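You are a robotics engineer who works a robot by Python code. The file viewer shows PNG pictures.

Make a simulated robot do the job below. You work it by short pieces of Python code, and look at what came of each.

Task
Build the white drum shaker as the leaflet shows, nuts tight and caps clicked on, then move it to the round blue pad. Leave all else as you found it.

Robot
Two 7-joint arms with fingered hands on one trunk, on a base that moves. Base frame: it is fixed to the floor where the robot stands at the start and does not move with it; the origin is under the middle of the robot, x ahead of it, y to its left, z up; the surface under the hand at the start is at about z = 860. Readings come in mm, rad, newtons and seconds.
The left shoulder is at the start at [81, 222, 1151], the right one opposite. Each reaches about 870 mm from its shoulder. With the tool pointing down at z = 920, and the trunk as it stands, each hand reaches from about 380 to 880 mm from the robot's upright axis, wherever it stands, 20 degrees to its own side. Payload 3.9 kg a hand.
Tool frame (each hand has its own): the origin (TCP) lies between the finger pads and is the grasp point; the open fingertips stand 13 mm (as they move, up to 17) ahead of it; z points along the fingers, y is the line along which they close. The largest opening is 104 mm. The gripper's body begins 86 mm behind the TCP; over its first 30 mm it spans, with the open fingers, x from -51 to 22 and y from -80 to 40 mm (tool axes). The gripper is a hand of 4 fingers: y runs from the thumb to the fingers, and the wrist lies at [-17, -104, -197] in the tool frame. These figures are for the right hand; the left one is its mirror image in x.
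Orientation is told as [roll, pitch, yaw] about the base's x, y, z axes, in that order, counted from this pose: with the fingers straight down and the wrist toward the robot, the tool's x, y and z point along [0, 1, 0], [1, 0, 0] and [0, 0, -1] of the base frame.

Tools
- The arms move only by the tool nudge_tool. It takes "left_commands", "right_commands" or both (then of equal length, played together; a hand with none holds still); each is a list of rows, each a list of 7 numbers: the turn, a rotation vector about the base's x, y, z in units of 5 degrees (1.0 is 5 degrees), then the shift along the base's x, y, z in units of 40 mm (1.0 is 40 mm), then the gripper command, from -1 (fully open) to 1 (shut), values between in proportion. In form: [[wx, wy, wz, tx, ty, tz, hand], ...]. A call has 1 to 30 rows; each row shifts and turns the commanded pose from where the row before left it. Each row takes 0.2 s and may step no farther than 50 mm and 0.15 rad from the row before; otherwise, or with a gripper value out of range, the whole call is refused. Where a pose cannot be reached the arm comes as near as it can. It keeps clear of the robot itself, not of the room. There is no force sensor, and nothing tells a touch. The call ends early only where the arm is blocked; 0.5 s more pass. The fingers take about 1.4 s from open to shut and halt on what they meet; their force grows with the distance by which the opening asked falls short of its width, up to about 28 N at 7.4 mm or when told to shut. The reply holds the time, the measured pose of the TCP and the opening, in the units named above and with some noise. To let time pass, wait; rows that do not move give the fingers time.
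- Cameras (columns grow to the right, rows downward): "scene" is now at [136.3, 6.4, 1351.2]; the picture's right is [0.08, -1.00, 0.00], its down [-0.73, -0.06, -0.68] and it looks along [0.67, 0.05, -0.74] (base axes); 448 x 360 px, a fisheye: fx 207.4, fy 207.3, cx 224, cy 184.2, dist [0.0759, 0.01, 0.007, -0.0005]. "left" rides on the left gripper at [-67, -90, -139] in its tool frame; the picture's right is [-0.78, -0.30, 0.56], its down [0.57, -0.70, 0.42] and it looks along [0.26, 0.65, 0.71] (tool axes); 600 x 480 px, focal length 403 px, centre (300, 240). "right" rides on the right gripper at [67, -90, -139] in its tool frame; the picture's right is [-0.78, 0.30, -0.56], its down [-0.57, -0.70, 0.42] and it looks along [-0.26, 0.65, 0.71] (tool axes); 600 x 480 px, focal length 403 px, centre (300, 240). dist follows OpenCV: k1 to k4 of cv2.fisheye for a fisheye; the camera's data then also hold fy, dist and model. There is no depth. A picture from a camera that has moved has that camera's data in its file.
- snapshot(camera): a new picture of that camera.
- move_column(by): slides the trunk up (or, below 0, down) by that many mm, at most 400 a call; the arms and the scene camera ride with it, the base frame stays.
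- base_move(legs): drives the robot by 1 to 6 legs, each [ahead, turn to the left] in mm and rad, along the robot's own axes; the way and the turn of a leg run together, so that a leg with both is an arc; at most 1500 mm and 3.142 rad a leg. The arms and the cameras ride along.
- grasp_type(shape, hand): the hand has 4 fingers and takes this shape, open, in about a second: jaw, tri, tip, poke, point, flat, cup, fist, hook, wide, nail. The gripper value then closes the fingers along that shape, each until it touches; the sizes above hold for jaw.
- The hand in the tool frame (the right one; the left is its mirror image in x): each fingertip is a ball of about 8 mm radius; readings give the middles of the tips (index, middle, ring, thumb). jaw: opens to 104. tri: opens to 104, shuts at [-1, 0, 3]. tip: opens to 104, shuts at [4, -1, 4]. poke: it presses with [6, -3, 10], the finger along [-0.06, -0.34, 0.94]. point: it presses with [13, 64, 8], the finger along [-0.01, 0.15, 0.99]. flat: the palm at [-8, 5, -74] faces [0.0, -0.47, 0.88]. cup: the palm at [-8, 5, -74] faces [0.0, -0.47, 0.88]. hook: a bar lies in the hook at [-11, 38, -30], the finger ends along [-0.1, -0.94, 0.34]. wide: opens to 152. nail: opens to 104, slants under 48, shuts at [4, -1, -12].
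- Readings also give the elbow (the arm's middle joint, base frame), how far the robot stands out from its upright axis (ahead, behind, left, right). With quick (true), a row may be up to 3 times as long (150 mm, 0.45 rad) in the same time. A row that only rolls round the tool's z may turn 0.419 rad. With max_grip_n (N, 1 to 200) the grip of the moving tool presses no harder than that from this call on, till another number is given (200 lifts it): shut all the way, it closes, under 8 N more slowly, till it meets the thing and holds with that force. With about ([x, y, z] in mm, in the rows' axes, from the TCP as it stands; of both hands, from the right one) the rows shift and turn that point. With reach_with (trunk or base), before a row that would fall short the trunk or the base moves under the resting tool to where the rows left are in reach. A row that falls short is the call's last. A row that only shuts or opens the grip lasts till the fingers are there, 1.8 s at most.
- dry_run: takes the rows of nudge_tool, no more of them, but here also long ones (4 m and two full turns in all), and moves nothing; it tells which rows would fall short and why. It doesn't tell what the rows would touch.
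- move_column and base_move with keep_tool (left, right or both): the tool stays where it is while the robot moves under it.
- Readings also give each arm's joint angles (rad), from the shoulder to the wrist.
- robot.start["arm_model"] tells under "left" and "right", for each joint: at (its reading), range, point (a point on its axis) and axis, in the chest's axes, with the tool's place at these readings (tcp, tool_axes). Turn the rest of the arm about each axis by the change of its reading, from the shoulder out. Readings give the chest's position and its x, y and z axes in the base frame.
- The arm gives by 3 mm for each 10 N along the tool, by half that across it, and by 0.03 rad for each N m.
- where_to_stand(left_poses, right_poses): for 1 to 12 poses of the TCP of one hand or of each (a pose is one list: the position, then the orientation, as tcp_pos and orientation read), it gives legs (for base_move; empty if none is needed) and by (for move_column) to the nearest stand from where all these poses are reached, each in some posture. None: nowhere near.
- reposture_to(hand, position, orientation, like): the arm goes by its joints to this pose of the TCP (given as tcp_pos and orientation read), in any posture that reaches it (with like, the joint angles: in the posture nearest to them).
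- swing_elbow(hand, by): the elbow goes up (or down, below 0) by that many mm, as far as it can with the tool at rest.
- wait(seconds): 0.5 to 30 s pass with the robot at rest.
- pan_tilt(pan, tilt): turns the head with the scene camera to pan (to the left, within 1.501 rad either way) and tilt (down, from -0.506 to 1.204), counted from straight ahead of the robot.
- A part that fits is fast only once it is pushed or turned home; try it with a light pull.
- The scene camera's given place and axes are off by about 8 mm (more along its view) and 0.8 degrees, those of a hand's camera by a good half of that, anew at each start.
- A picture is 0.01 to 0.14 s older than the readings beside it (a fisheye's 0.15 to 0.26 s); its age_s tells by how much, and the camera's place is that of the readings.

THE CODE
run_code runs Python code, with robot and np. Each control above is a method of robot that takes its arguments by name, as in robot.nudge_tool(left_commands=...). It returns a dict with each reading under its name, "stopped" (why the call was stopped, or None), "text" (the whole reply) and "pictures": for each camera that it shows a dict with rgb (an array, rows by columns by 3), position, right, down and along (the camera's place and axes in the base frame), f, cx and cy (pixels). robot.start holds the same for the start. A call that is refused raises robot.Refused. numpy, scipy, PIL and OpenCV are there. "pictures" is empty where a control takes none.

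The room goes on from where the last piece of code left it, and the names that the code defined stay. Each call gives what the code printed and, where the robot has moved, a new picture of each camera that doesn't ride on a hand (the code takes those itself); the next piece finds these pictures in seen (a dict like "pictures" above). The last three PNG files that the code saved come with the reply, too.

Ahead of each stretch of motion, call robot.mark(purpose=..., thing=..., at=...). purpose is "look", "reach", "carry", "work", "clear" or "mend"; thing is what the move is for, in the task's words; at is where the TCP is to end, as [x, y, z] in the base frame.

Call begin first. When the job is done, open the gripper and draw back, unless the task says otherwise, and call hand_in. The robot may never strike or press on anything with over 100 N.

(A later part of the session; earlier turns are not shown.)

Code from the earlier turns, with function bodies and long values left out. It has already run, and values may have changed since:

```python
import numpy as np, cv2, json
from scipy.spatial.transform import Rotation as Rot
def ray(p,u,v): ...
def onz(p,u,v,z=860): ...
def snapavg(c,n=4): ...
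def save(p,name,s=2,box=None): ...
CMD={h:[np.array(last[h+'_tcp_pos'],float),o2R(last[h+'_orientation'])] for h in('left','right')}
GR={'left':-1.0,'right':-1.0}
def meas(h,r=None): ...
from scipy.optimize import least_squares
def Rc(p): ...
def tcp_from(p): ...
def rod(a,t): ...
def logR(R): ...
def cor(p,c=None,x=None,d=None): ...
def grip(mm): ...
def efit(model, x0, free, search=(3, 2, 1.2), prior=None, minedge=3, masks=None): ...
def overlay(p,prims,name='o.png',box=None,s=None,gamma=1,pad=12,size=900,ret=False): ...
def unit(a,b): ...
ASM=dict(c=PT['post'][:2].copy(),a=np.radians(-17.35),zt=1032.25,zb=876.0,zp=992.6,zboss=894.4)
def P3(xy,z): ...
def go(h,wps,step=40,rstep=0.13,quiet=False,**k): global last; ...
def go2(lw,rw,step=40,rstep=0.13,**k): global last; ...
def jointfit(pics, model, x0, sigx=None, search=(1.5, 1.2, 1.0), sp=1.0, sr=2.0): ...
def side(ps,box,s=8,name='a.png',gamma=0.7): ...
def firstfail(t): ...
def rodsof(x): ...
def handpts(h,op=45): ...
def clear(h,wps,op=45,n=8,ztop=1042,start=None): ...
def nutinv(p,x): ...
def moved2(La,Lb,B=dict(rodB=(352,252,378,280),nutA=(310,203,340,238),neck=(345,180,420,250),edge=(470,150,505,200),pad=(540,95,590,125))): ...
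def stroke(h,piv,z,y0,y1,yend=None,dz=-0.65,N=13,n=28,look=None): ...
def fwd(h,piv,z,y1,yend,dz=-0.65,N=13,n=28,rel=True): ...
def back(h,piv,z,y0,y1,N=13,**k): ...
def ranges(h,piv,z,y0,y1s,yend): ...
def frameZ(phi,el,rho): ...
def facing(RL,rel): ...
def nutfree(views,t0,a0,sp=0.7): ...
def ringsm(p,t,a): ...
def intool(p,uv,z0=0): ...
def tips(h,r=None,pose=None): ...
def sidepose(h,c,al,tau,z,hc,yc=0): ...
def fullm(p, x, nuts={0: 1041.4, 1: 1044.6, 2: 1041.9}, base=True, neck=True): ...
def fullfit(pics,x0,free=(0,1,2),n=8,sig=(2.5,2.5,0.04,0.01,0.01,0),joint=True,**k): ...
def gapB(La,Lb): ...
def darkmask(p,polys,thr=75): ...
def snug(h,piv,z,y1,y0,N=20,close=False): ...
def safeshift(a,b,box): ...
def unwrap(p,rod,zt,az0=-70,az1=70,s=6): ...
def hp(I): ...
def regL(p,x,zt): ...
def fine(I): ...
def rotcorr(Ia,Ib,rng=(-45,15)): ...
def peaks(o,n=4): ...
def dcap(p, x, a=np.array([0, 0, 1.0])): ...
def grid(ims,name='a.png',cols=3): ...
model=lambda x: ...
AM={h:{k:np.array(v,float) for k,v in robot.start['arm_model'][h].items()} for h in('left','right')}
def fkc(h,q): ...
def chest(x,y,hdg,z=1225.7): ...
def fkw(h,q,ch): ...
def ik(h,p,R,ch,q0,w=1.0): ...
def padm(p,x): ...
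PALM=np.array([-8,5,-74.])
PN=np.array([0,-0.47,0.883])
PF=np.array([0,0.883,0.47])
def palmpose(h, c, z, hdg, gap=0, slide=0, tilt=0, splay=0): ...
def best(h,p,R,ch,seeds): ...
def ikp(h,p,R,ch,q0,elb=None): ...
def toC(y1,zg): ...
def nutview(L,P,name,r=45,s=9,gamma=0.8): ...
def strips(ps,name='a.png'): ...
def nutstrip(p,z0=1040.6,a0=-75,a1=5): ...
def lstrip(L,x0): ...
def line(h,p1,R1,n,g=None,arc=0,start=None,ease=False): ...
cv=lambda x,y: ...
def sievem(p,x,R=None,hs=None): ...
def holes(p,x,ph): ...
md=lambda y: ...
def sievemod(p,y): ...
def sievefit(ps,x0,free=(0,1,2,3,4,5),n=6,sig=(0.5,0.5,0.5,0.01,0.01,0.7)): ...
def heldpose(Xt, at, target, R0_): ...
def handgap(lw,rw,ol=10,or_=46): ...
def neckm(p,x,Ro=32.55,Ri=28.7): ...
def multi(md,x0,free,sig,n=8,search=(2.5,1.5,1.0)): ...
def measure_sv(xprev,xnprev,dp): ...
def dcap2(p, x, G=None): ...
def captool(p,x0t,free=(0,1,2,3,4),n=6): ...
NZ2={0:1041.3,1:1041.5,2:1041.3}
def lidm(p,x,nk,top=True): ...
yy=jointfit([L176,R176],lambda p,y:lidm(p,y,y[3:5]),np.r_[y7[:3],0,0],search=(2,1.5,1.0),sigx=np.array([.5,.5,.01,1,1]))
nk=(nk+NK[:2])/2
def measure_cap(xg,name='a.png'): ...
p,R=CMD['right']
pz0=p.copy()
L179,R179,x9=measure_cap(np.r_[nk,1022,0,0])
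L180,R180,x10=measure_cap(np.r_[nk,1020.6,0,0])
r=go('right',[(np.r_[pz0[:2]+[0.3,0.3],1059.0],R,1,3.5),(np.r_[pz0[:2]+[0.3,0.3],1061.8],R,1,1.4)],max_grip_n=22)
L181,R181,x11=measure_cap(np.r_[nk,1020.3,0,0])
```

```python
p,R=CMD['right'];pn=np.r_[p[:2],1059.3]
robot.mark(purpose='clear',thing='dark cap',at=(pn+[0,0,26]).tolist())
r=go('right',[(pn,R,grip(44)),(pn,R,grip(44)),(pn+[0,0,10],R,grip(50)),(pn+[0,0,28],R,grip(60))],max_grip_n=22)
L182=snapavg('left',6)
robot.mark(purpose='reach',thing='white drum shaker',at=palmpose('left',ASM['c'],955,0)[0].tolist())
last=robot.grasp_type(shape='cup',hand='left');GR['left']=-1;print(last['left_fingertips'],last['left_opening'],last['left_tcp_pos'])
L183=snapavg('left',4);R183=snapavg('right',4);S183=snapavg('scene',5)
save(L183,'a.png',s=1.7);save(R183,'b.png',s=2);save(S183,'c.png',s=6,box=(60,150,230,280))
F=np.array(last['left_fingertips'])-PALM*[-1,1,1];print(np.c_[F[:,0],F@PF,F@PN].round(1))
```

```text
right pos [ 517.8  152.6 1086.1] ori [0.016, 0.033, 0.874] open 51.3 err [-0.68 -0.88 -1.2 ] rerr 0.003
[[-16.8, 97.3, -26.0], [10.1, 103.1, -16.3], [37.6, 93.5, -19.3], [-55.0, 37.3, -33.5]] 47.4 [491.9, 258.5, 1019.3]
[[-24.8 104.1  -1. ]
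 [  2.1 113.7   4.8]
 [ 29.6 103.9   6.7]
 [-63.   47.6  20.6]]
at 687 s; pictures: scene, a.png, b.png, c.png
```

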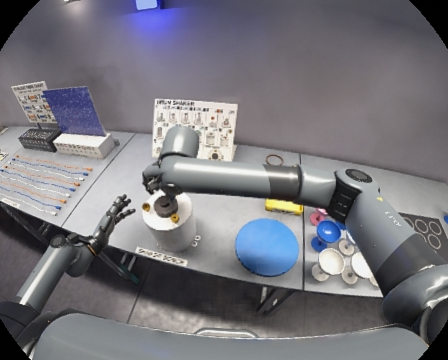

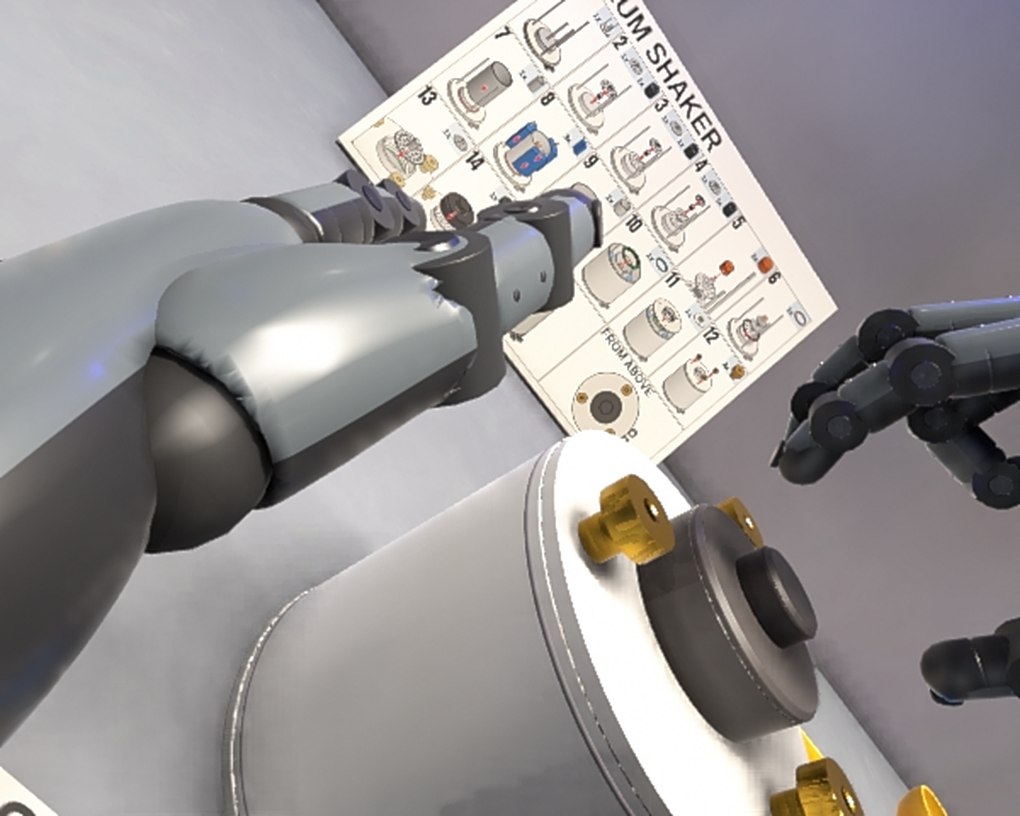

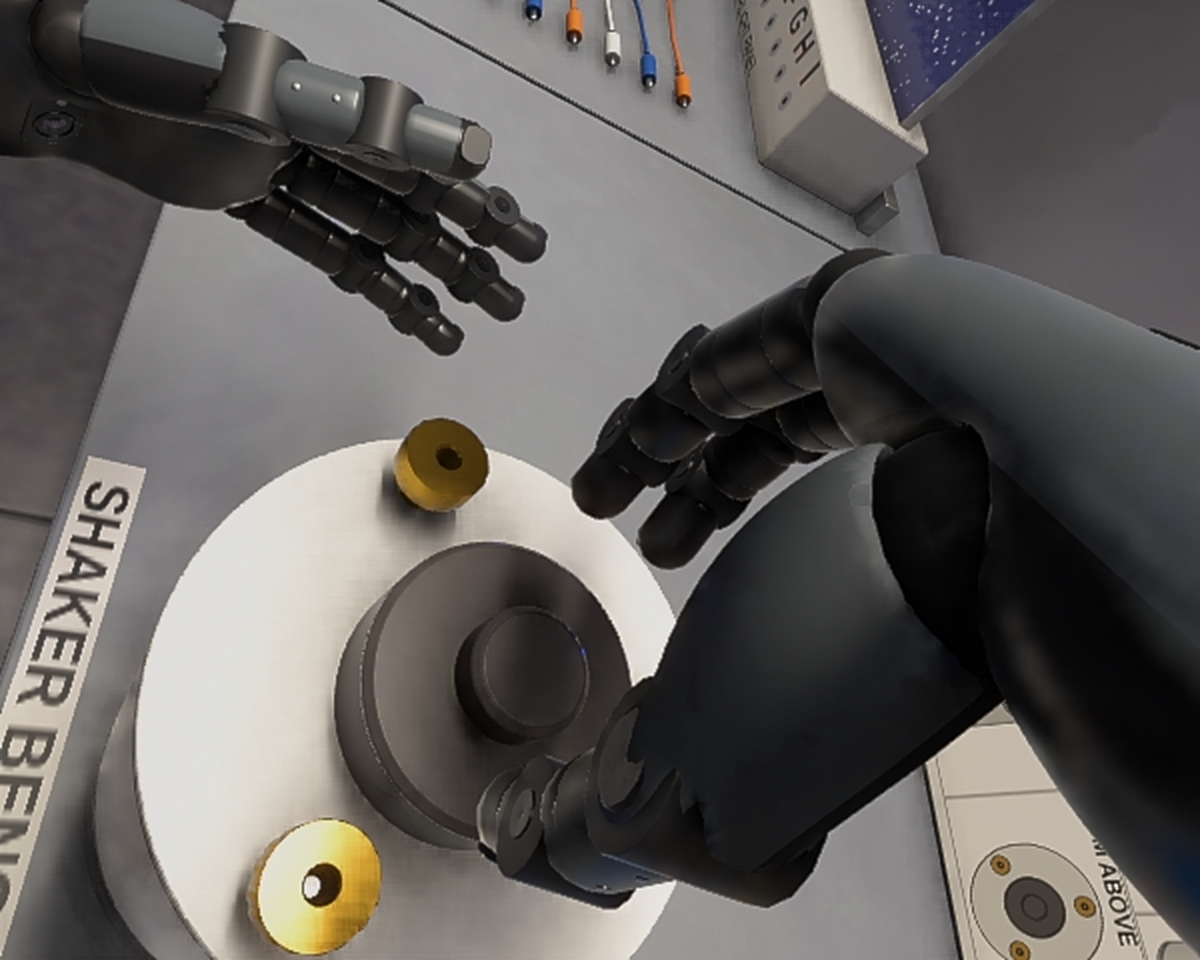

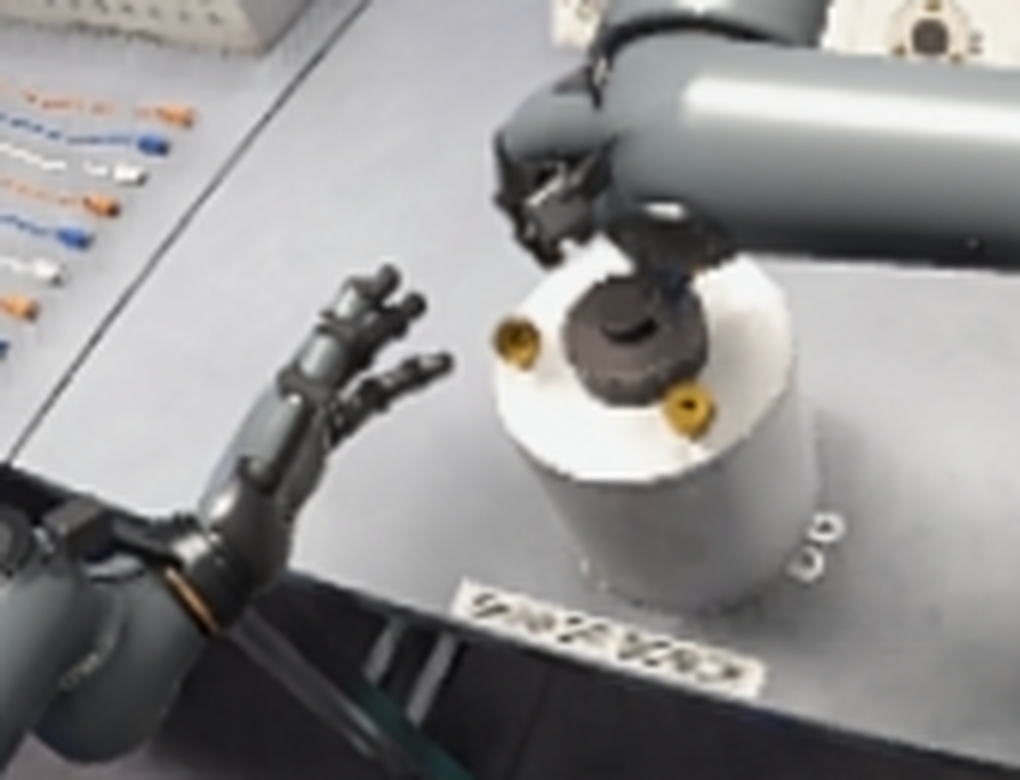

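```python
tL,QL=tcp_from(L183);PL0=PALM*[-1,1,1]
def inpalm(X):
    v=QL.T@(X-tL)-PL0;return np.array([-v[0],v@PF,v@PN]).round(1)   # up, along the fingers, out of the palm
def tri2(a,b):
    A=[];B=[]
    for p,uv in(a,b):
        q=cor(p);d=ray(q,*uv);d/=np.linalg.norm(d);M=np.eye(3)-np.outer(d,d);A.append(M);B.append(M@np.array(q['position']))
    X=np.linalg.lstsq(np.vstack(A),np.concatenate(B),rcond=None)[0];return X,np.linalg.norm(np.vstack(A)@X-np.concatenate(B))
for nm,r_,l_ in(('nail',(476,146),(595,216)),('IP',(382,122),(548,256)),('MCP',(255,84),(452,315)),('meta',(150,45),(330,360)),('base',(70,35),(200,445))):
    X,e=tri2((R183,np.array(r_)/2),(L183,np.array(l_)/1.7));print(nm,inpalm(X),round(e,1))
q=cor(R183);o=np.array(q['position']);print('cam',inpalm(o))
def onx(uv,xu):
    d=ray(q,uv[0]/2,uv[1]/2);a=QL.T@(o-tL)-PL0;b=QL.T@d;return inpalm(o+d*((-xu-a[0])/b[0]))
for nm,uv,xu in(('itip',(527,242),24.8),('iDIP',(497,215),24),('mtip',(505,300),-2),('mDIP',(476,277),-2),('mPIP',(412,236),-1.5),('mMCP',(290,172),-1),('rtip',(443,338),-29.6),('rDIP',(415,314),-28),('rPIP',(358,273),-26),('rMCP',(248,208),-23),('pad',(215,208),-20),('pad',(215,208),-10),('pad',(215,208),0)):print(nm,onx(uv,xu))
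save(S183,'a.png',s=7,box=(270,160,420,310))
```

```text
nail [71.3 47.9 25. ] 0.1
IP [59.7 25.  20.6] 0.1
MCP [44.5 -4.2 12.3] 0.2
meta [ 33.5 -27.2   3. ] 0.8
base [ 21.7 -43.1  -0.8] 1.3
cam [204.5 -54.8 208.4]
itip [ 24.8 104.5  -2.6]
iDIP [24.  91.7 -9.6]
mtip [ -2.  113.2   3.5]
mDIP [-2.  99.6 -1.9]
mPIP [-1.5 70.8 -7.7]
mMCP [ -1.   24.  -11.3]
rtip [-29.6 101.3  10.1]
rDIP [-28.   87.4   4.7]
rPIP [-26.   61.6  -2.8]
rMCP [-23.   18.5  -9.5]
pad [-20.    7.   -0.9]
pad [-10.    4.2   8.4]
pad [-0.   1.5 17.8]
at 687 s; pictures: a.png
```

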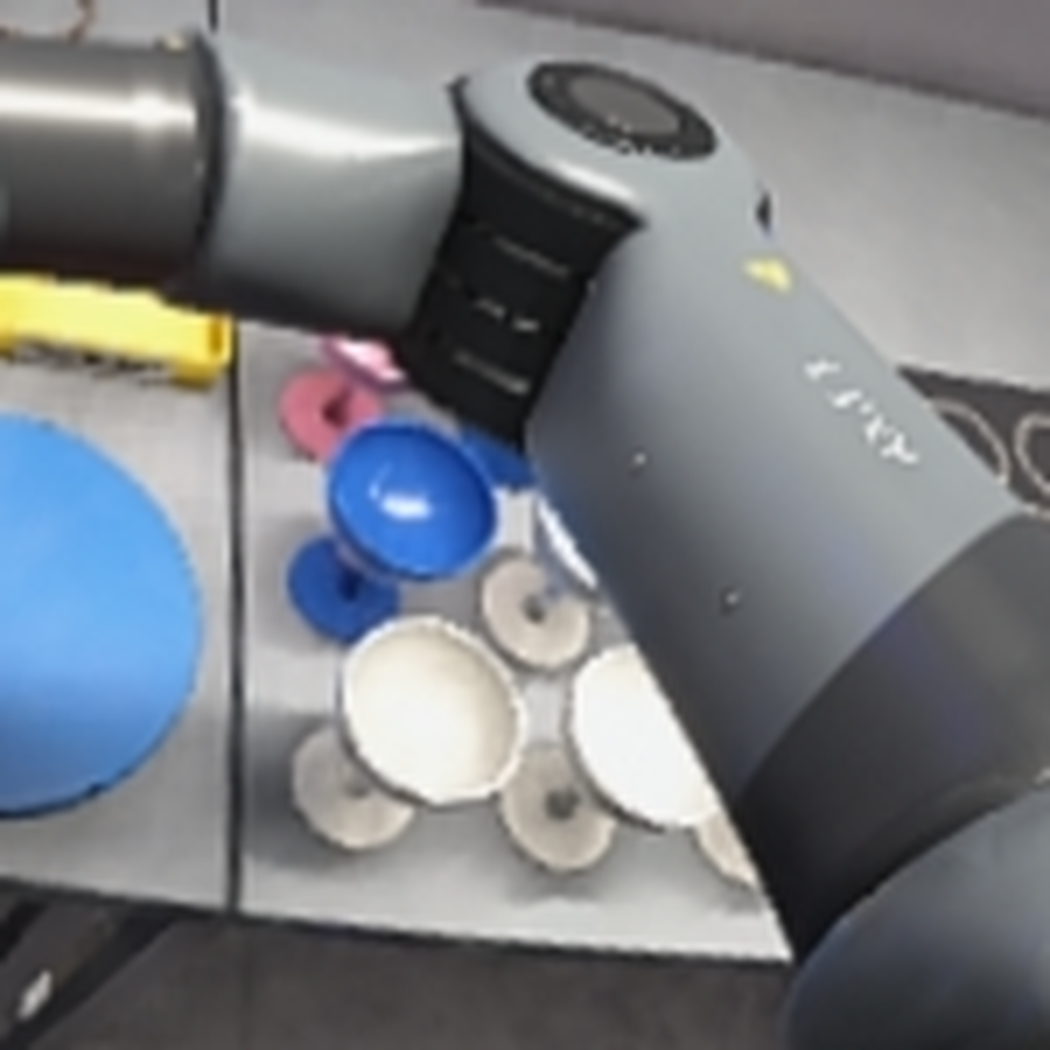

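```python
q=cor(S183);GOB=[]
for nm,b,t in(('white',(355,788),(432,710)),('blue',(345,588),(412,497))):
    B=onz(q,270+b[0]/7,160+b[1]/7,865);d=ray(q,270+t[0]/7,160+t[1]/7);o=np.array(q['position']);s=((B-o)[:2]@d[:2])/(d[:2]@d[:2]);T=o+s*d;GOB.append(T);print(nm,B,T,np.linalg.norm(onz(q,270+(t[0]-88)/7,160+t[1]/7,T[2])-T))
xp2=efit(lambda x:padm(S183,x),[439,-179,114.5,870],[0,1,2],search=(3,2,1.2));print(xp2)
y8=fullfit([S183,L183,R183],np.r_[yy[:3],0,0,0],nuts=NZ2,neck=False,n=3,sig=(1,1,0.01,0,0,0));ASM['c']=y8[:2].copy();ASM['a']=y8[2]
def chain(pts,n=6):
    P=np.array(pts,float);return np.vstack([np.linspace(P[i],P[i+1],n) for i in range(len(P)-1)])
CUP=dict(thumb=chain([(21,-43,-1,16),(33,-27,3,16),(43,-5,10,13.5),(55,23,17,10.5),(63,47.6,20.6,8.5)]),
 index=chain([(21,22,-13,10),(23,66,-13,10),(24,91,-8,9),(25,104,-1,8)]),middle=chain([(-1,24,-12,10),(-1.5,71,-8,10),(-2,100,-2,9),(-2,114,4.8,8)]),
 ring=chain([(-23,18,-10,10),(-26,62,-3,10),(-28,87,4,9),(-29.6,104,6.7,8)]),palm=np.array([(u,f,-15,15) for u in(-22,-10,0,15) for f in(-60,-40,-20,0,5)],float),
 wrist=chain([(-5,-90,-25,35),(-9,-154,-57,50)]),cam=np.array([(75,-114,-12.6,30.)]))
def cuppts(h,p,R,k):
    s=1 if h=='right' else -1;A=CUP[k];return p+(PALM*[s,1,1]+np.outer(A[:,0],[s,0,0])+np.outer(A[:,1],PF)+np.outer(A[:,2],PN))@R.T,A[:,3]
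def dcyl(X,c,Rr,z0,z1):
    dr=np.linalg.norm(X[:,:2]-c,axis=1)-Rr;dz=np.maximum(X[:,2]-z1,z0-X[:,2]);return np.where((dr>0)&(dz>0),np.hypot(dr,dz),np.maximum(dr,dz))
def cupclear(h,p,R,c=None,ang=None,dz=0):
    c=ASM['c'] if c is None else c;ang=ASM['a'] if ang is None else ang;o={}
    for k in CUP:
        X,r_=cuppts(h,p,R,k);X=X-[0,0,dz]
        dd=(dcyl(X,c,79.5,862,1020)-r_);dn=min((dcyl(X,n_,12.1,1020,1041.5)-r_).min() for n_ in rodsof(np.r_[c,ang]));dc=(dcyl(X,c,37.6,1020,1056)-r_).min()
        o[k]=(round(dd.min(),1),round(X[dd.argmin(),2]),round(min(dn,dc),1))
    return o
for hdg,z0,tl,ft in((0,1008,15,22),(0,1004,15,22),(-8,1008,15,22),(8,1006,15,22),(0,1004,8,22),(0,1006,22,22),(0,1004,15,35)):
    for h in('left','right'):
        p,R=palmpose(h,ASM['c'],z0,hdg,gap=0,slide=-ft,tilt=tl);print(hdg,z0,tl,ft,h,{k:tuple(float(a) for a in v) for k,v in cupclear(h,p,R).items() if k not in('wrist','cam')})
```

```text
white [ 309.81 -346.71  865.  ] [ 311.73 -345.69  960.81] 42.595722274184595
blue [ 418.25 -378.96  865.  ] [ 419.11 -378.3   959.72] 46.87635192556986
  fit n 89 inl 88 med 0.09
[ 436.4  -177.01  117.03  870.  ]
[(20879, [520.063, 153.552, -0.477, 0.0, 0.0, 0.0]), (20873, [520.067, 153.546, -0.477, 0.0, 0.0, 0.0]), (20869, [520.07, 153.541, -0.477, 0.0, 0.0, 0.0])]
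  joint n 886 inl 605 [[-0.3, -0.1, 0.2, -0.0, -0.7, 0.4], [0.3, 0.1, 0.4, 0.9, 1.0, 2.2], [-1.0, 0.3, 0.7, 0.8, 0.6, -1.0]]
[519.71 153.69] [-27.29   0.     0.  ] 0.0 [array([574.81, 125.26]), array([516.77, 215.62]), array([467.54, 120.18])]
0 1008 15 22 left {'thumb': (15.3, 1048.0, 1.7), 'index': (5.4, 1026.0, 9.6), 'middle': (1.8, 1004.0, 12.4), 'ring': (-2.8, 978.0, 27.0), 'palm': (1.4, 1012.0, 6.9)}
0 1008 15 22 right {'thumb': (15.3, 1048.0, 16.1), 'index': (5.4, 1026.0, 40.3), 'middle': (1.8, 1004.0, 43.8), 'ring': (-2.8, 978.0, 52.1), 'palm': (1.4, 1012.0, 34.0)}
0 1004 15 22 left {'thumb': (11.8, 1044.0, -2.3), 'index': (3.8, 1024.0, 9.6), 'middle': (1.8, 1000.0, 15.0), 'ring': (-2.8, 974.0, 30.6), 'palm': (1.1, 1023.0, 6.9)}
0 1004 15 22 right {'thumb': (11.8, 1044.0, 15.9), 'index': (3.8, 1024.0, 40.8), 'middle': (1.8, 1000.0, 45.9), 'ring': (-2.8, 974.0, 54.3), 'palm': (1.1, 1023.0, 34.0)}
-8 1008 15 22 left {'thumb': (15.3, 1048.0, -0.1), 'index': (5.4, 1026.0, 13.8), 'middle': (1.8, 1004.0, 15.1), 'ring': (-2.8, 978.0, 27.1), 'palm': (1.4, 1012.0, 6.5)}
-8 1008 15 22 right {'thumb': (15.3, 1048.0, 10.8), 'index': (5.4, 1026.0, 45.1), 'middle': (1.8, 1004.0, 45.6), 'ring': (-2.8, 978.0, 49.6), 'palm': (1.4, 1012.0, 27.4)}
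8 1006 15 22 left {'thumb': (13.6, 1046.0, 1.5), 'index': (4.6, 1026.0, 8.7), 'middle': (1.8, 1002.0, 13.7), 'ring': (-2.8, 976.0, 30.3), 'palm': (1.4, 1010.0, 10.4)}
8 1006 15 22 right {'thumb': (13.6, 1046.0, 14.2), 'index': (4.6, 1026.0, 33.9), 'middle': (1.8, 1002.0, 38.7), 'ring': (-2.8, 976.0, 52.3), 'palm': (1.4, 1010.0, 41.5)}
0 1004 8 22 left {'thumb': (8.0, 1040.0, -2.4), 'index': (3.9, 1025.0, 9.0), 'middle': (1.9, 1001.0, 14.8), 'ring': (-2.2, 978.0, 31.4), 'palm': (1.2, 1021.0, 7.5)}
0 1004 8 22 right {'thumb': (8.0, 1040.0, 15.1), 'index': (3.9, 1025.0, 39.6), 'middle': (1.9, 1001.0, 42.2), 'ring': (-2.2, 978.0, 53.9), 'palm': (1.2, 1021.0, 34.3)}
0 1006 22 22 left {'thumb': (17.8, 1052.0, 0.4), 'index': (4.4, 1025.0, 10.3), 'middle': (1.8, 1001.0, 13.7), 'ring': (-3.4, 975.0, 27.9), 'palm': (1.3, 1012.0, 6.3)}
0 1006 22 22 right {'thumb': (17.8, 1052.0, 15.0), 'index': (4.4, 1025.0, 42.0), 'middle': (1.8, 1001.0, 46.1), 'ring': (-3.4, 975.0, 52.7), 'palm': (1.3, 1012.0, 33.9)}
0 1004 15 35 left {'thumb': (18.1, 1050.0, 3.9), 'index': (4.1, 1024.0, 8.8), 'middle': (0.7, 1001.0, 13.3), 'ring': (-4.9, 975.0, 30.1), 'palm': (4.3, 1026.0, 12.3)}
0 1004 15 35 right {'thumb': (18.1, 1050.0, 14.8), 'index': (4.1, 1024.0, 36.1), 'middle': (0.7, 1001.0, 44.4), 'ring': (-4.9, 975.0, 51.5), 'palm': (4.3, 1026.0, 33.9)}
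at 687 s; pictures: none, as the robot has not moved
```

```python
PAD=np.array([437.5,-178.2])
def hold(h,c,z0,hdg,gap=0,back=0,tilt=15,ft=22,roll=4):
    p,R=palmpose(h,c,z0,hdg,gap=gap,slide=-ft,tilt=tilt);s=1 if h=='right' else -1;a=np.radians(hdg)
    fw=np.array([np.cos(a),np.sin(a),0]);n=s*np.array([-np.sin(a),np.cos(a),0]);T=P3(c,z0)-n*(79.5+gap)
    D=rod(fw,-s*np.radians(roll));return T+D@(p-T)-fw*back,D@R
def minclear(h,p,R,**k):
    o=cupclear(h,p,R,**k);return round(min(min(v[0],v[2]) for v in o.values()),1)
for hdg,z0 in((10,1008),(15,1007),(20,1006)):
    for h in('left','right'):
        p,R=hold(h,ASM['c'],z0,hdg);print(hdg,z0,h,{k:tuple(float(a) for a in v) for k,v in cupclear(h,p,R).items() if k not in('wrist','cam')})
def palmline(h,p1,R1,n,bulge,start=None,g=-1,pw=(1,1,1),pr=1):
    p,R=start or CMD[h];s_=1 if h=='right' else -1;P=(PALM+22*PF)*[s_,1,1];a=p+R@P;b=p1+R1@P;rv=logR(R1@R.T);w=[]
    for i in range(1,n+1):
        s=i/n;Q=Rot.from_rotvec(rv*s**pr).as_matrix()@R;c=a+(b-a)*s**np.array(pw,float)+np.array(bulge)*np.sin(np.pi*s);w.append((c-Q@P,Q,g))
    return w
HD0,Z0=15,1007
pr_,Rr_=hold('right',ASM['c'],Z0,HD0,gap=22,back=10);pl_,Rl_=hold('left',ASM['c'],Z0,HD0,gap=22,back=10)
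print(np.degrees(np.linalg.norm(logR(Rr_@CMD['right'][1].T))))
rw=palmline('right',pr_,Rr_,14,[0,-45,15],pw=(1,0.9,1.5));lw=palmline('left',pl_,Rl_,14,[0,10,8])
print([minclear('right',*w[:2]) for w in rw]);print([minclear('left',*w[:2]) for w in lw])
def carryw(h,hd1,gap=-10,n=12,lift=25):
    w=[(*hold(h,ASM['c'],Z0,HD0,gap=gap),-1),(*hold(h,ASM['c'],Z0+lift,HD0,gap=gap),-1)]
    for i in range(1,n+1):
        s=i/n;w.append((*hold(h,ASM['c']+(PAD-ASM['c'])*s,Z0+lift,HD0+(hd1-HD0)*s,gap=gap),-1))
    return w+[(*hold(h,PAD,Z0+7,hd1,gap=gap),-1),(*hold(h,PAD,Z0+7,hd1,gap=25),-1)]
for hd1 in(15,0,-15,-25):
    print(hd1,go2(lw+carryw('left',hd1),rw+carryw('right',hd1),dry=True,step=150,rstep=0.4)[:600])
```

```text
10 1008 left {'thumb': (14.2, 1047.0, 2.9), 'index': (4.7, 1027.0, 7.6), 'middle': (2.1, 1005.0, 12.5), 'ring': (-0.8, 979.0, 29.3), 'palm': (1.1, 1013.0, 10.6)}
10 1008 right {'thumb': (14.2, 1047.0, 12.0), 'index': (4.7, 1027.0, 31.5), 'middle': (2.1, 1005.0, 36.5), 'ring': (-0.8, 979.0, 50.8), 'palm': (1.1, 1013.0, 41.3)}
15 1007 left {'thumb': (13.3, 1046.0, 3.0), 'index': (4.2, 1026.0, 8.5), 'middle': (2.1, 1004.0, 14.5), 'ring': (-0.8, 978.0, 31.8), 'palm': (1.0, 1027.0, 14.4)}
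15 1007 right {'thumb': (13.3, 1046.0, 9.8), 'index': (4.2, 1026.0, 27.8), 'middle': (2.1, 1004.0, 33.2), 'ring': (-0.8, 978.0, 48.6), 'palm': (1.0, 1027.0, 41.4)}
20 1006 left {'thumb': (12.4, 1046.0, 3.2), 'index': (3.7, 1027.0, 10.2), 'middle': (2.1, 1003.0, 16.8), 'ring': (-0.8, 977.0, 34.6), 'palm': (0.6, 1026.0, 18.8)}
20 1006 right {'thumb': (12.4, 1046.0, 7.8), 'index': (3.7, 1027.0, 24.0), 'middle': (2.1, 1003.0, 30.3), 'ring': (-0.8, 977.0, 46.5), 'palm': (0.6, 1026.0, 41.4)}
104.24218704864474
[np.float64(63.1), np.float64(60.2), np.float64(54.7), np.float64(48.4), np.float64(43.4), np.float64(39.8), np.float64(37.8), np.float64(37.6), np.float64(35.2), np.float64(30.4), np.float64(27.5), np.float64(25.9), np.float64(23.2), np.float64(19.5)]
[np.float64(67.7), np.float64(65.8), np.float64(63.5), np.float64(60.9), np.float64(57.7), np.float64(54.0), np.float64(49.6), np.float64(44.7), np.float64(39.3), np.float64(33.3), np.float64(27.0), np.float64(20.6), np.float64(14.3), np.float64(8.8)]
15 every row is in reach
left fingertips at the last pose, as now bent (base frame): [[491.0, -52.0, 1018.0], [495.0, -53.0, 988.0], [479.0, -57.0, 963.0], [456.0, -90.0, 1067.0]]
right fingertips at the last pose, as now bent (base frame): [[495.0, -217.0, 1014.0], [489.0, -219.0, 994.0], [431.0, -266.0, 995.0], [419.0, -200.0, 1020.0]]
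0 every row is in reach
left fingertips at the last pose, as now bent (base frame): [[522.0, -71.0, 1018.0], [526.0, -73.0, 988.0], [509.0, -72.0, 963.0], [478.0, -98.0, 1067.0]]
right fingertips at the last pose, as now bent (base frame): [[484.0, -230.0, 1014.0], [478.0, -231.0, 994.0], [409.0, -262.0, 995.0], [415.0, -194.0, 1020.0]]
-15 every row is in reach
left fingertips at the last pose, as now bent (base frame): [[547.0, -96.0, 1018.0], [550.0, -99.0, 988.0], [534.0, -94.0, 963.0], [498.0, -111.0, 1067.0]]
right fingertips at the last pose, as now bent (base frame): [[469.0, -240.0, 1014.0], [463.0, -240.0, 994.0], [388.0, -251.0, 995.0], [412.0, -188.0, 1020.0]]
-25 every row is in reach
left fingertips at the last pose, as now bent (base frame): [[560.0, -116.0, 1018.0], [562.0, -120.0, 988.0], [547.0, -112.0, 963.0], [508.0, -123.0, 1067.0]]
right fingertips at the last pose, as now bent (base frame): [[458.0, -245.0, 1014.0], [452.0, -243.0, 994.0], [377.0, -242.0, 995.0], [411.0, -184.0, 1020.0]]
at 687 s; pictures: scene
```

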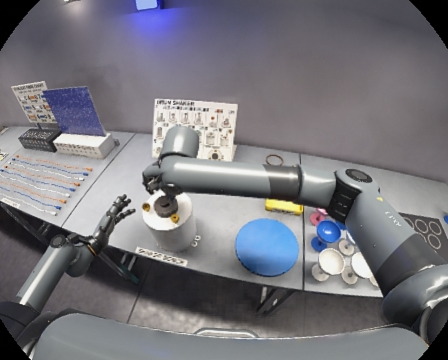

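```python
robot.mark(purpose='reach',thing='white drum shaker',at=hold('right',ASM['c'],Z0,HD0)[0].tolist())
last=robot.grasp_type(shape='cup',hand='right');GR['right']=-1;print(last['right_fingertips'],last['right_tcp_pos'])
assert firstfail(go2(lw,rw,dry=True,step=45,rstep=0.145)) is None
r=go2(lw,rw,step=45,rstep=0.145,max_grip_n=200);print(r['left_joint angles'],r['right_joint angles'],r['left_elbow'],r['right_elbow'],r['chest position'])
L184=snapavg('left',4);R184=snapavg('right',4);S184=snapavg('scene',5)
save(L184,'a.png',s=1.7);save(R184,'b.png',s=1.7);save(S184,'c.png',s=6,box=(90,150,260,290))
```

```text
[[17.3, 95.8, -23.9], [-10.7, 106.2, -19.1], [-37.9, 92.1, -17.8], [56.4, 37.7, -32.4]] [517.9, 153.0, 1085.6]
left pos [ 509.9  187.6 1009.4] ori [-1.387, 0.199, 0.779] open 59.1 err [-1.25  1.42  1.57] rerr 0.005
right pos [ 526.4  121.  1006. ] ori [1.383, 0.2, -0.259] open 57.6 err [-2.14 -0.26 -1.83] rerr 0.005
[-0.445, 1.021, -0.251, 2.288, 2.56, 0.572, -0.079] [0.051, 0.023, -0.794, 1.674, 0.122, -0.391, 1.548] [60.0, 471.9, 1181.2] [72.4, -208.1, 1041.3] [-0.9, 16.2, 1328.3]
at 691 s; pictures: scene, a.png, b.png, c.png
```

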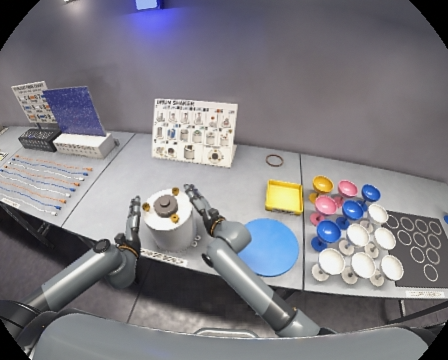

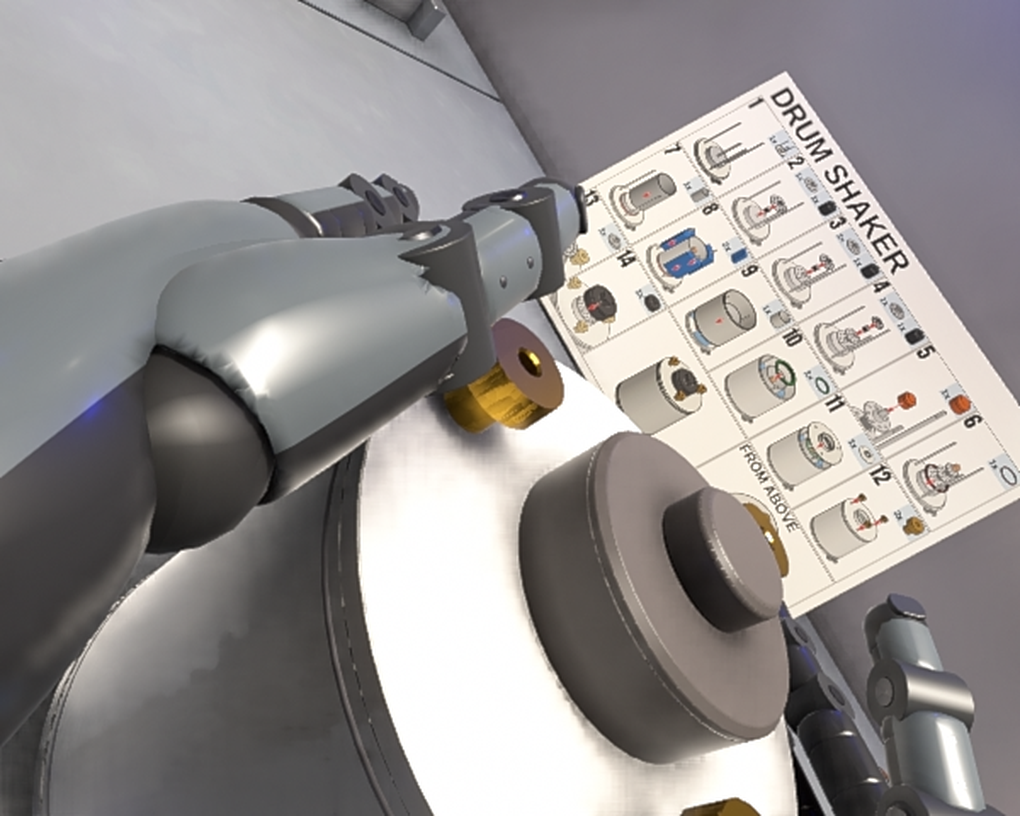

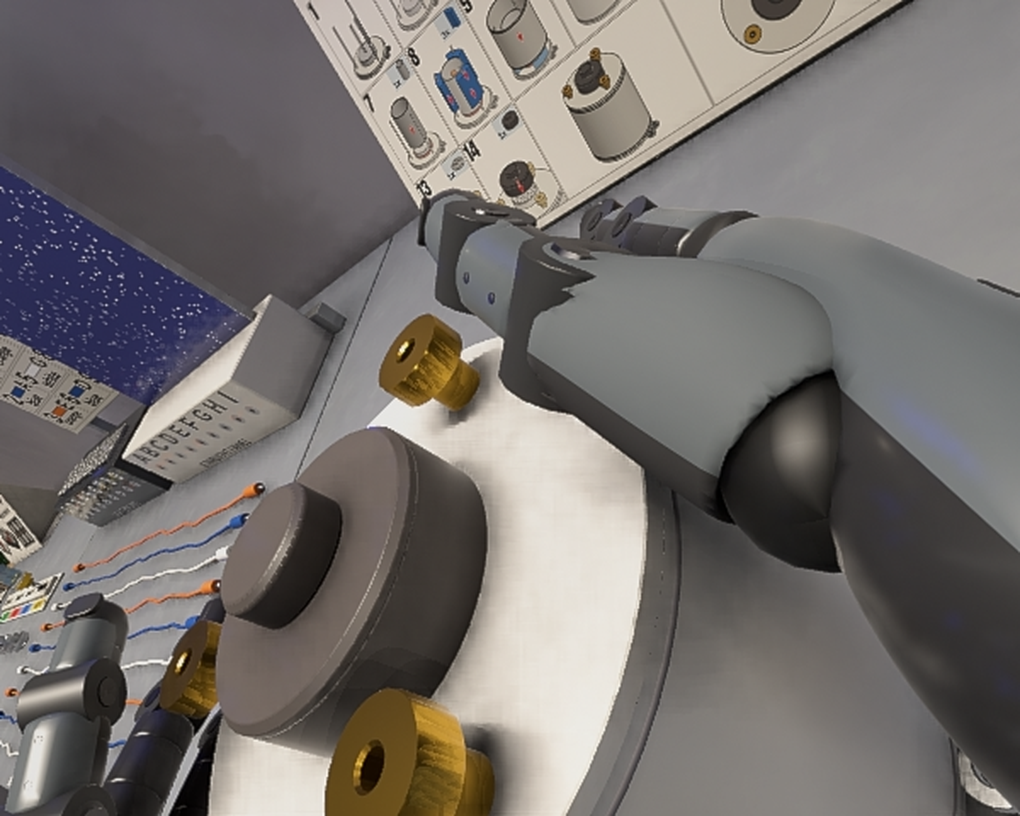

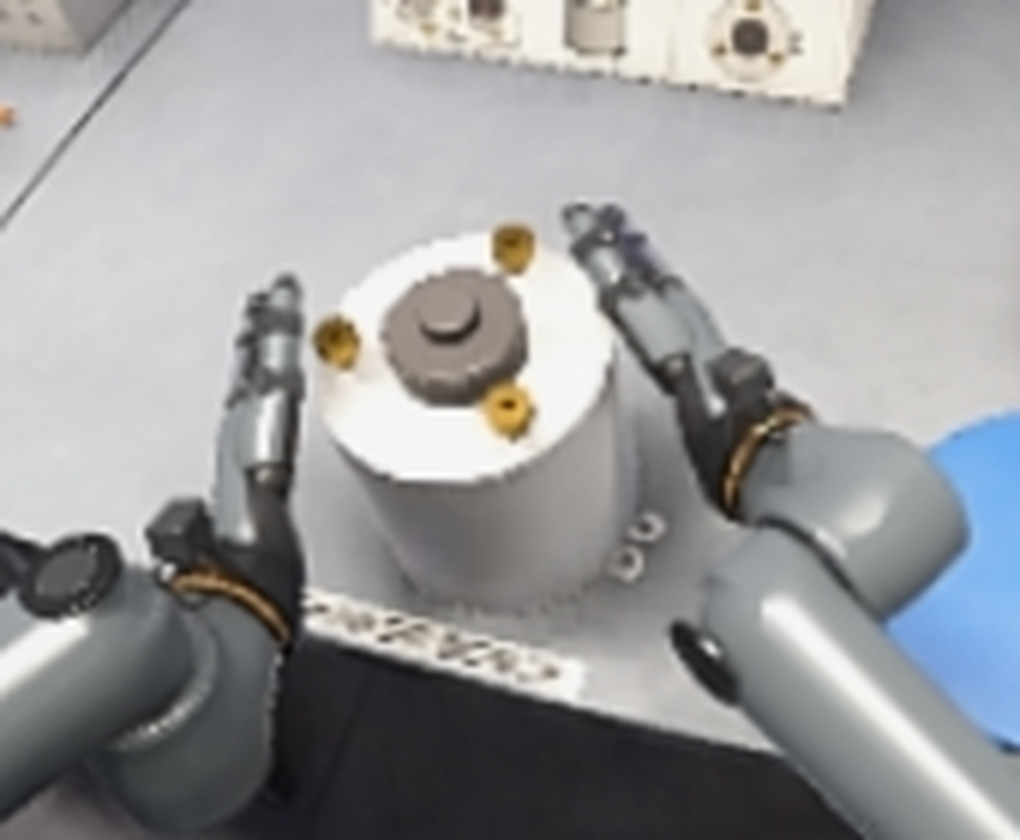

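```python
for h,s in(('left',-1),('right',1)):
    F=np.array(r[h+'_fingertips'])-PALM*[s,1,1];print(h,np.c_[s*F[:,0],F@PF,F@PN].round(1).tolist())
def asmm(p,x,nuts=NZ2):
    a=unit(x[3],x[4]);o=np.array([x[0],x[1],862.5+x[5]]);M=fullm(p,x,nuts=nuts,neck=False,base=p['cam']=='scene')
    if p['cam']!='scene':
        e=np.array([np.cos(x[2]),np.sin(x[2]),0]);off=rod([0,0,1],x[2]-y8[2])@np.array([-0.2,-1.3,0]);M+=dcap2(p,np.r_[o+a*(1020-862.5)+off,x[3],x[4]])
    return M
y9=jointfit([L184,R184],lambda p,y:asmm(p,np.r_[y,0,0,0]),y8[:3],search=(4,2.5,1.5,1),sigx=np.array([.3,.3,.005]),sp=1.5,sr=2.5);print(y9)
OFF={}
for h,p in(('left',L184),('right',R184)):
    t,Q=tcp_from(p);t=t+Rc(p)@p['dp'][:3];OFF[h]=(t+meas(h)[0])/2-CMD[h][0];print(h,t-CMD[h][0],meas(h)[0]-CMD[h][0],logR(Q@CMD[h][1].T)*100)
grid([overlay(p,asmm(p,np.r_[y9,0,0,0]),ret=True,box=(0,150,600,480),s=2) for p in(L184,R184)],cols=1)
chN=(np.array(r['chest position']),np.array(r['chest axes']).T)
def track(h,w,q0):
    q=np.array(q0,float);o=[]
    for p,R,_ in w:
        pc=chN[1].T@(p-chN[0]);Rc_=chN[1].T@R;q00=q.copy();rng=AM[h]['range']
        def f(q):
            a,B,_,_=fkc(h,q);return np.r_[a-pc,300*Rot.from_matrix(B@Rc_.T).as_rotvec(),2*(q-q00)]
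        q=least_squares(f,np.clip(q,rng[:,0]+1e-3,rng[:,1]-1e-3),bounds=(rng[:,0],rng[:,1])).x;o.append(q.copy())
    return np.array(o)
for hd1 in(15,0,-10,-20):
    for h in('left','right'):
        Q_=track(h,carryw(h,hd1),r[h+'_joint angles']);P=fkw(h,Q_[-1],chN)[2];print(hd1,h,'q6',Q_[::2,5].round(2),'end',Q_[-1].round(2),'wrist',P[5].round(),P[6].round(),'elbow',P[3].round())
```

```text
left [[24.4, 105.4, -3.4], [-3.2, 115.8, -3.8], [-31.8, 105.7, -3.2], [62.1, 49.3, 18.1]]
right [[25.1, 103.3, 0.6], [-3.3, 115.4, -4.6], [-30.9, 105.0, -3.7], [62.2, 47.8, 18.5]]
  joint n 771 inl 558 [[0.3, 0.0, -0.1, -0.0, -0.7, 2.6], [-0.6, 0.1, 1.6, -1.9, 1.2, 0.2]]
[519.67 153.64  -0.48]
left [-0.35  0.47  1.75] [-1.25  1.42  1.57] [-0.54 -0.13  0.05]
right [-0.1   0.36 -1.91] [-2.14 -0.26 -1.83] [-0.13  0.29 -0.06]
15 left q6 [0.63 0.73 0.84 0.93 1.   1.07 1.13 1.13] end [-0.04  0.21 -0.98  2.05  2.13  1.12 -0.43] wrist [ 230.  -70. 1055.] [ 282.  -79. 1040.] elbow [ 113.  262. 1040.]
15 right q6 [-0.38 -0.46 -0.46 -0.42 -0.34 -0.22 -0.03  0.12] end [ 0.08  1.29 -0.87  2.04  0.75  0.25  1.75] wrist [ 312. -376. 1055.] [ 353. -342. 1040.] elbow [  29. -488. 1230.]
0 left q6 [0.63 0.7  0.76 0.82 0.86 0.9  0.92 0.9 ] end [ 0.05  0.4  -0.89  2.1   2.45  0.87 -0.52] wrist [ 265.  -20. 1055.] [ 313.  -42. 1040.] elbow [ 148.  311. 1054.]
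0 right q6 [-0.38 -0.46 -0.47 -0.45 -0.41 -0.36 -0.27 -0.18] end [-0.37  0.85 -0.42  2.15  0.5  -0.09  1.67] wrist [ 265. -337. 1055.] [ 313. -314. 1040.] elbow [ -68. -408. 1136.]
-10 left q6 [0.63 0.69 0.72 0.74 0.77 0.78 0.79 0.75] end [ 0.15  0.53 -0.87  2.08  2.67  0.71 -0.57] wrist [ 295.    8. 1055.] [ 339.  -22. 1040.] elbow [ 185.  339. 1073.]
-10 right q6 [-0.38 -0.46 -0.47 -0.46 -0.43 -0.39 -0.35 -0.27] end [-0.5   0.53 -0.35  2.19  0.25 -0.22  1.67] wrist [ 240. -304. 1055.] [ 291. -291. 1040.] elbow [-105. -327. 1098.]
-20 left q6 [0.63 0.67 0.67 0.67 0.67 0.66 0.65 0.62] end [ 0.34  0.68 -0.94  2.03  2.85  0.57 -0.52] wrist [ 330.   30. 1055.] [ 367.   -8. 1040.] elbow [ 239.  363. 1109.]
-20 right q6 [-0.38 -0.46 -0.46 -0.45 -0.42 -0.39 -0.36 -0.29] end [-0.61  0.24 -0.34  2.21  0.   -0.26  1.67] wrist [ 221. -268. 1055.] [ 274. -264. 1040.] elbow [-124. -238. 1083.]
at 691 s; pictures: a.png
```

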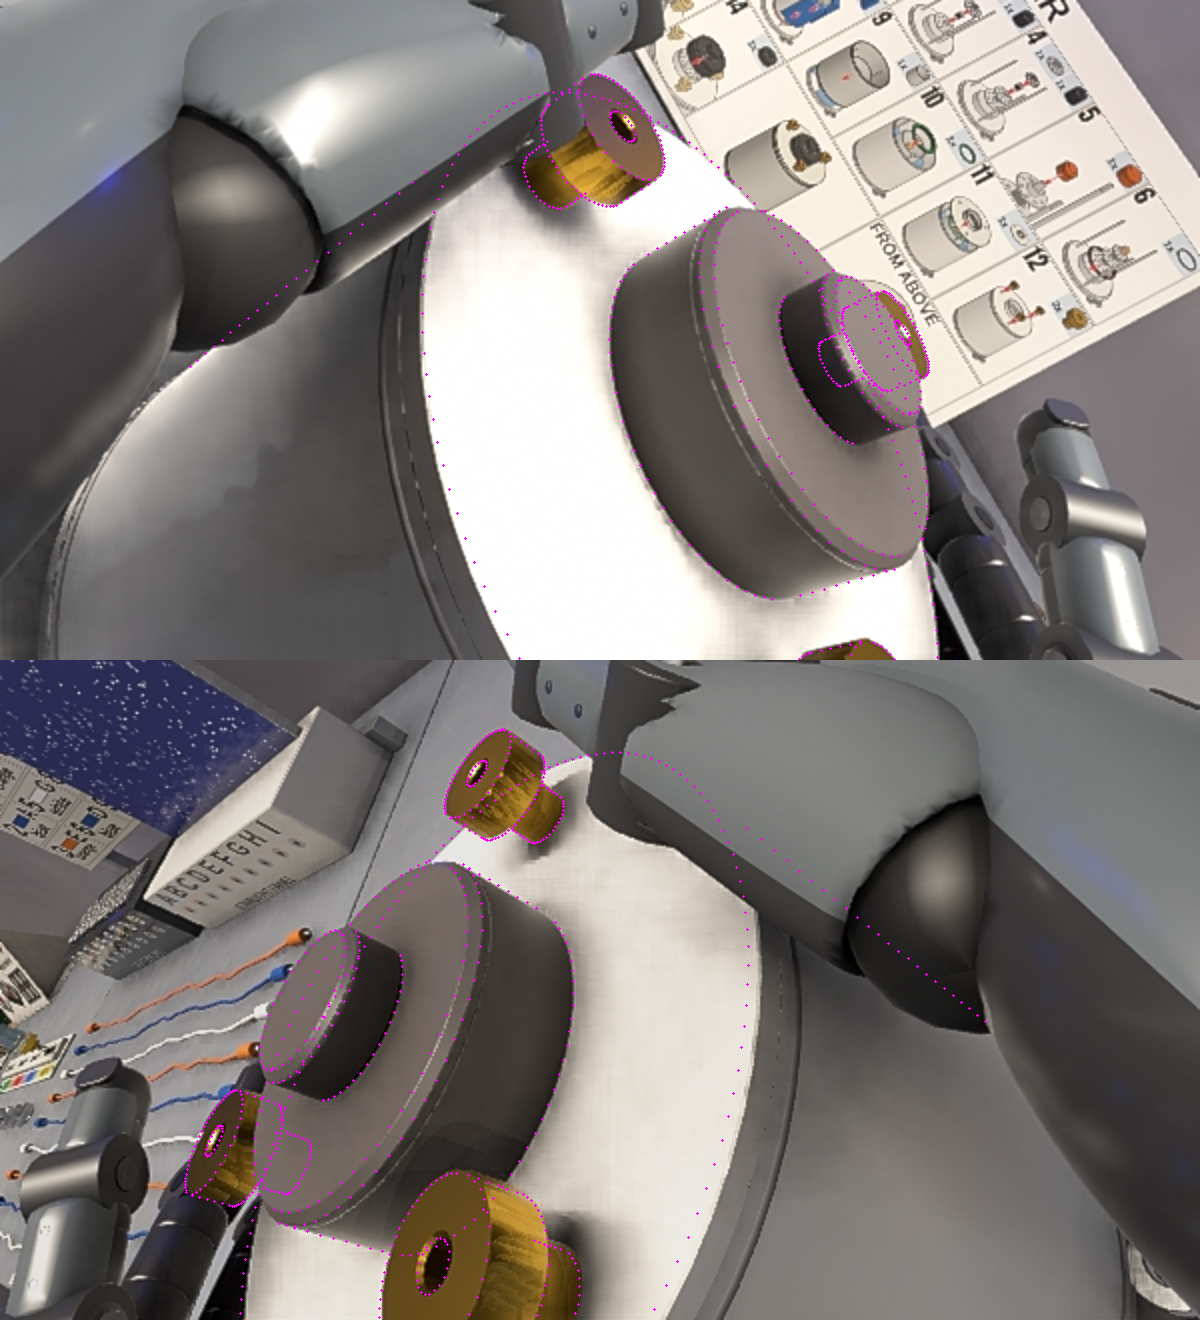

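```python
ASM['c']=y9[:2].copy();ROLL=0.5;Z0=1007.5
def H(h,c,z,hdg,gap):
    p,R=hold(h,c,z,hdg,gap=gap,roll=ROLL);return (p-OFF[h],R,-1)
def nvec(h,hdg):a=np.radians(hdg);return (1 if h=='right' else -1)*np.array([-np.sin(a),np.cos(a),0])
def squeeze(r,hdg):
    for h in('left','right'):
        p,R=meas(h,r);e=p-CMD[h][0]-OFF[h];s=1 if h=='right' else -1;P=(PALM+22*PF)*[s,1,1];ep=e+(R-CMD[h][1])@P
        F=np.array(r[h+'_fingertips'])-PALM*[s,1,1]
        print(h,'gives TCP %.1f palm %.1f'%(-e@nvec(h,hdg),-ep@nvec(h,hdg)),'dz %.1f'%ep[2],'rot',(logR(R@CMD[h][1].T)*100).round(1),np.c_[s*F[:,0],F@PF,F@PN].round(0).tolist())
c=ASM['c'];W=lambda h:[H(h,c,Z0,HD0,g) for g in(14,7,2,-1,-4)]
r=go2(W('left'),W('right'),max_grip_n=200);squeeze(r,HD0)
L185=snapavg('left',4);R185=snapavg('right',4);S185=snapavg('scene',5)
save(L185,'a.png',s=1.7);save(R185,'b.png',s=1.7);save(S185,'c.png',s=6,box=(90,150,260,290))
```

```text
left pos [ 528.5  164.3 1010.1] ori [-1.442, 0.223, 0.766] open 59.1 err [ 0.25  1.46 -0.72] rerr 0.005
right pos [ 532.7  145.6 1011.1] ori [1.444, 0.225, -0.245] open 57.6 err [ 0.1  -3.1  -3.24] rerr 0.007
left gives TCP 0.2 palm 0.2 dz -2.6 rot [-0.1 -0.5 -0. ] [[24.0, 105.0, -3.0], [-3.0, 116.0, -4.0], [-32.0, 106.0, -3.0], [62.0, 49.0, 18.0]]
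right gives TCP 3.4 palm 3.3 dz -1.7 rot [ 0.6 -0.3 -0.3] [[25.0, 103.0, 1.0], [-3.0, 115.0, -5.0], [-31.0, 105.0, -4.0], [62.0, 48.0, 19.0]]
at 693 s; pictures: scene, a.png, b.png, c.png
```

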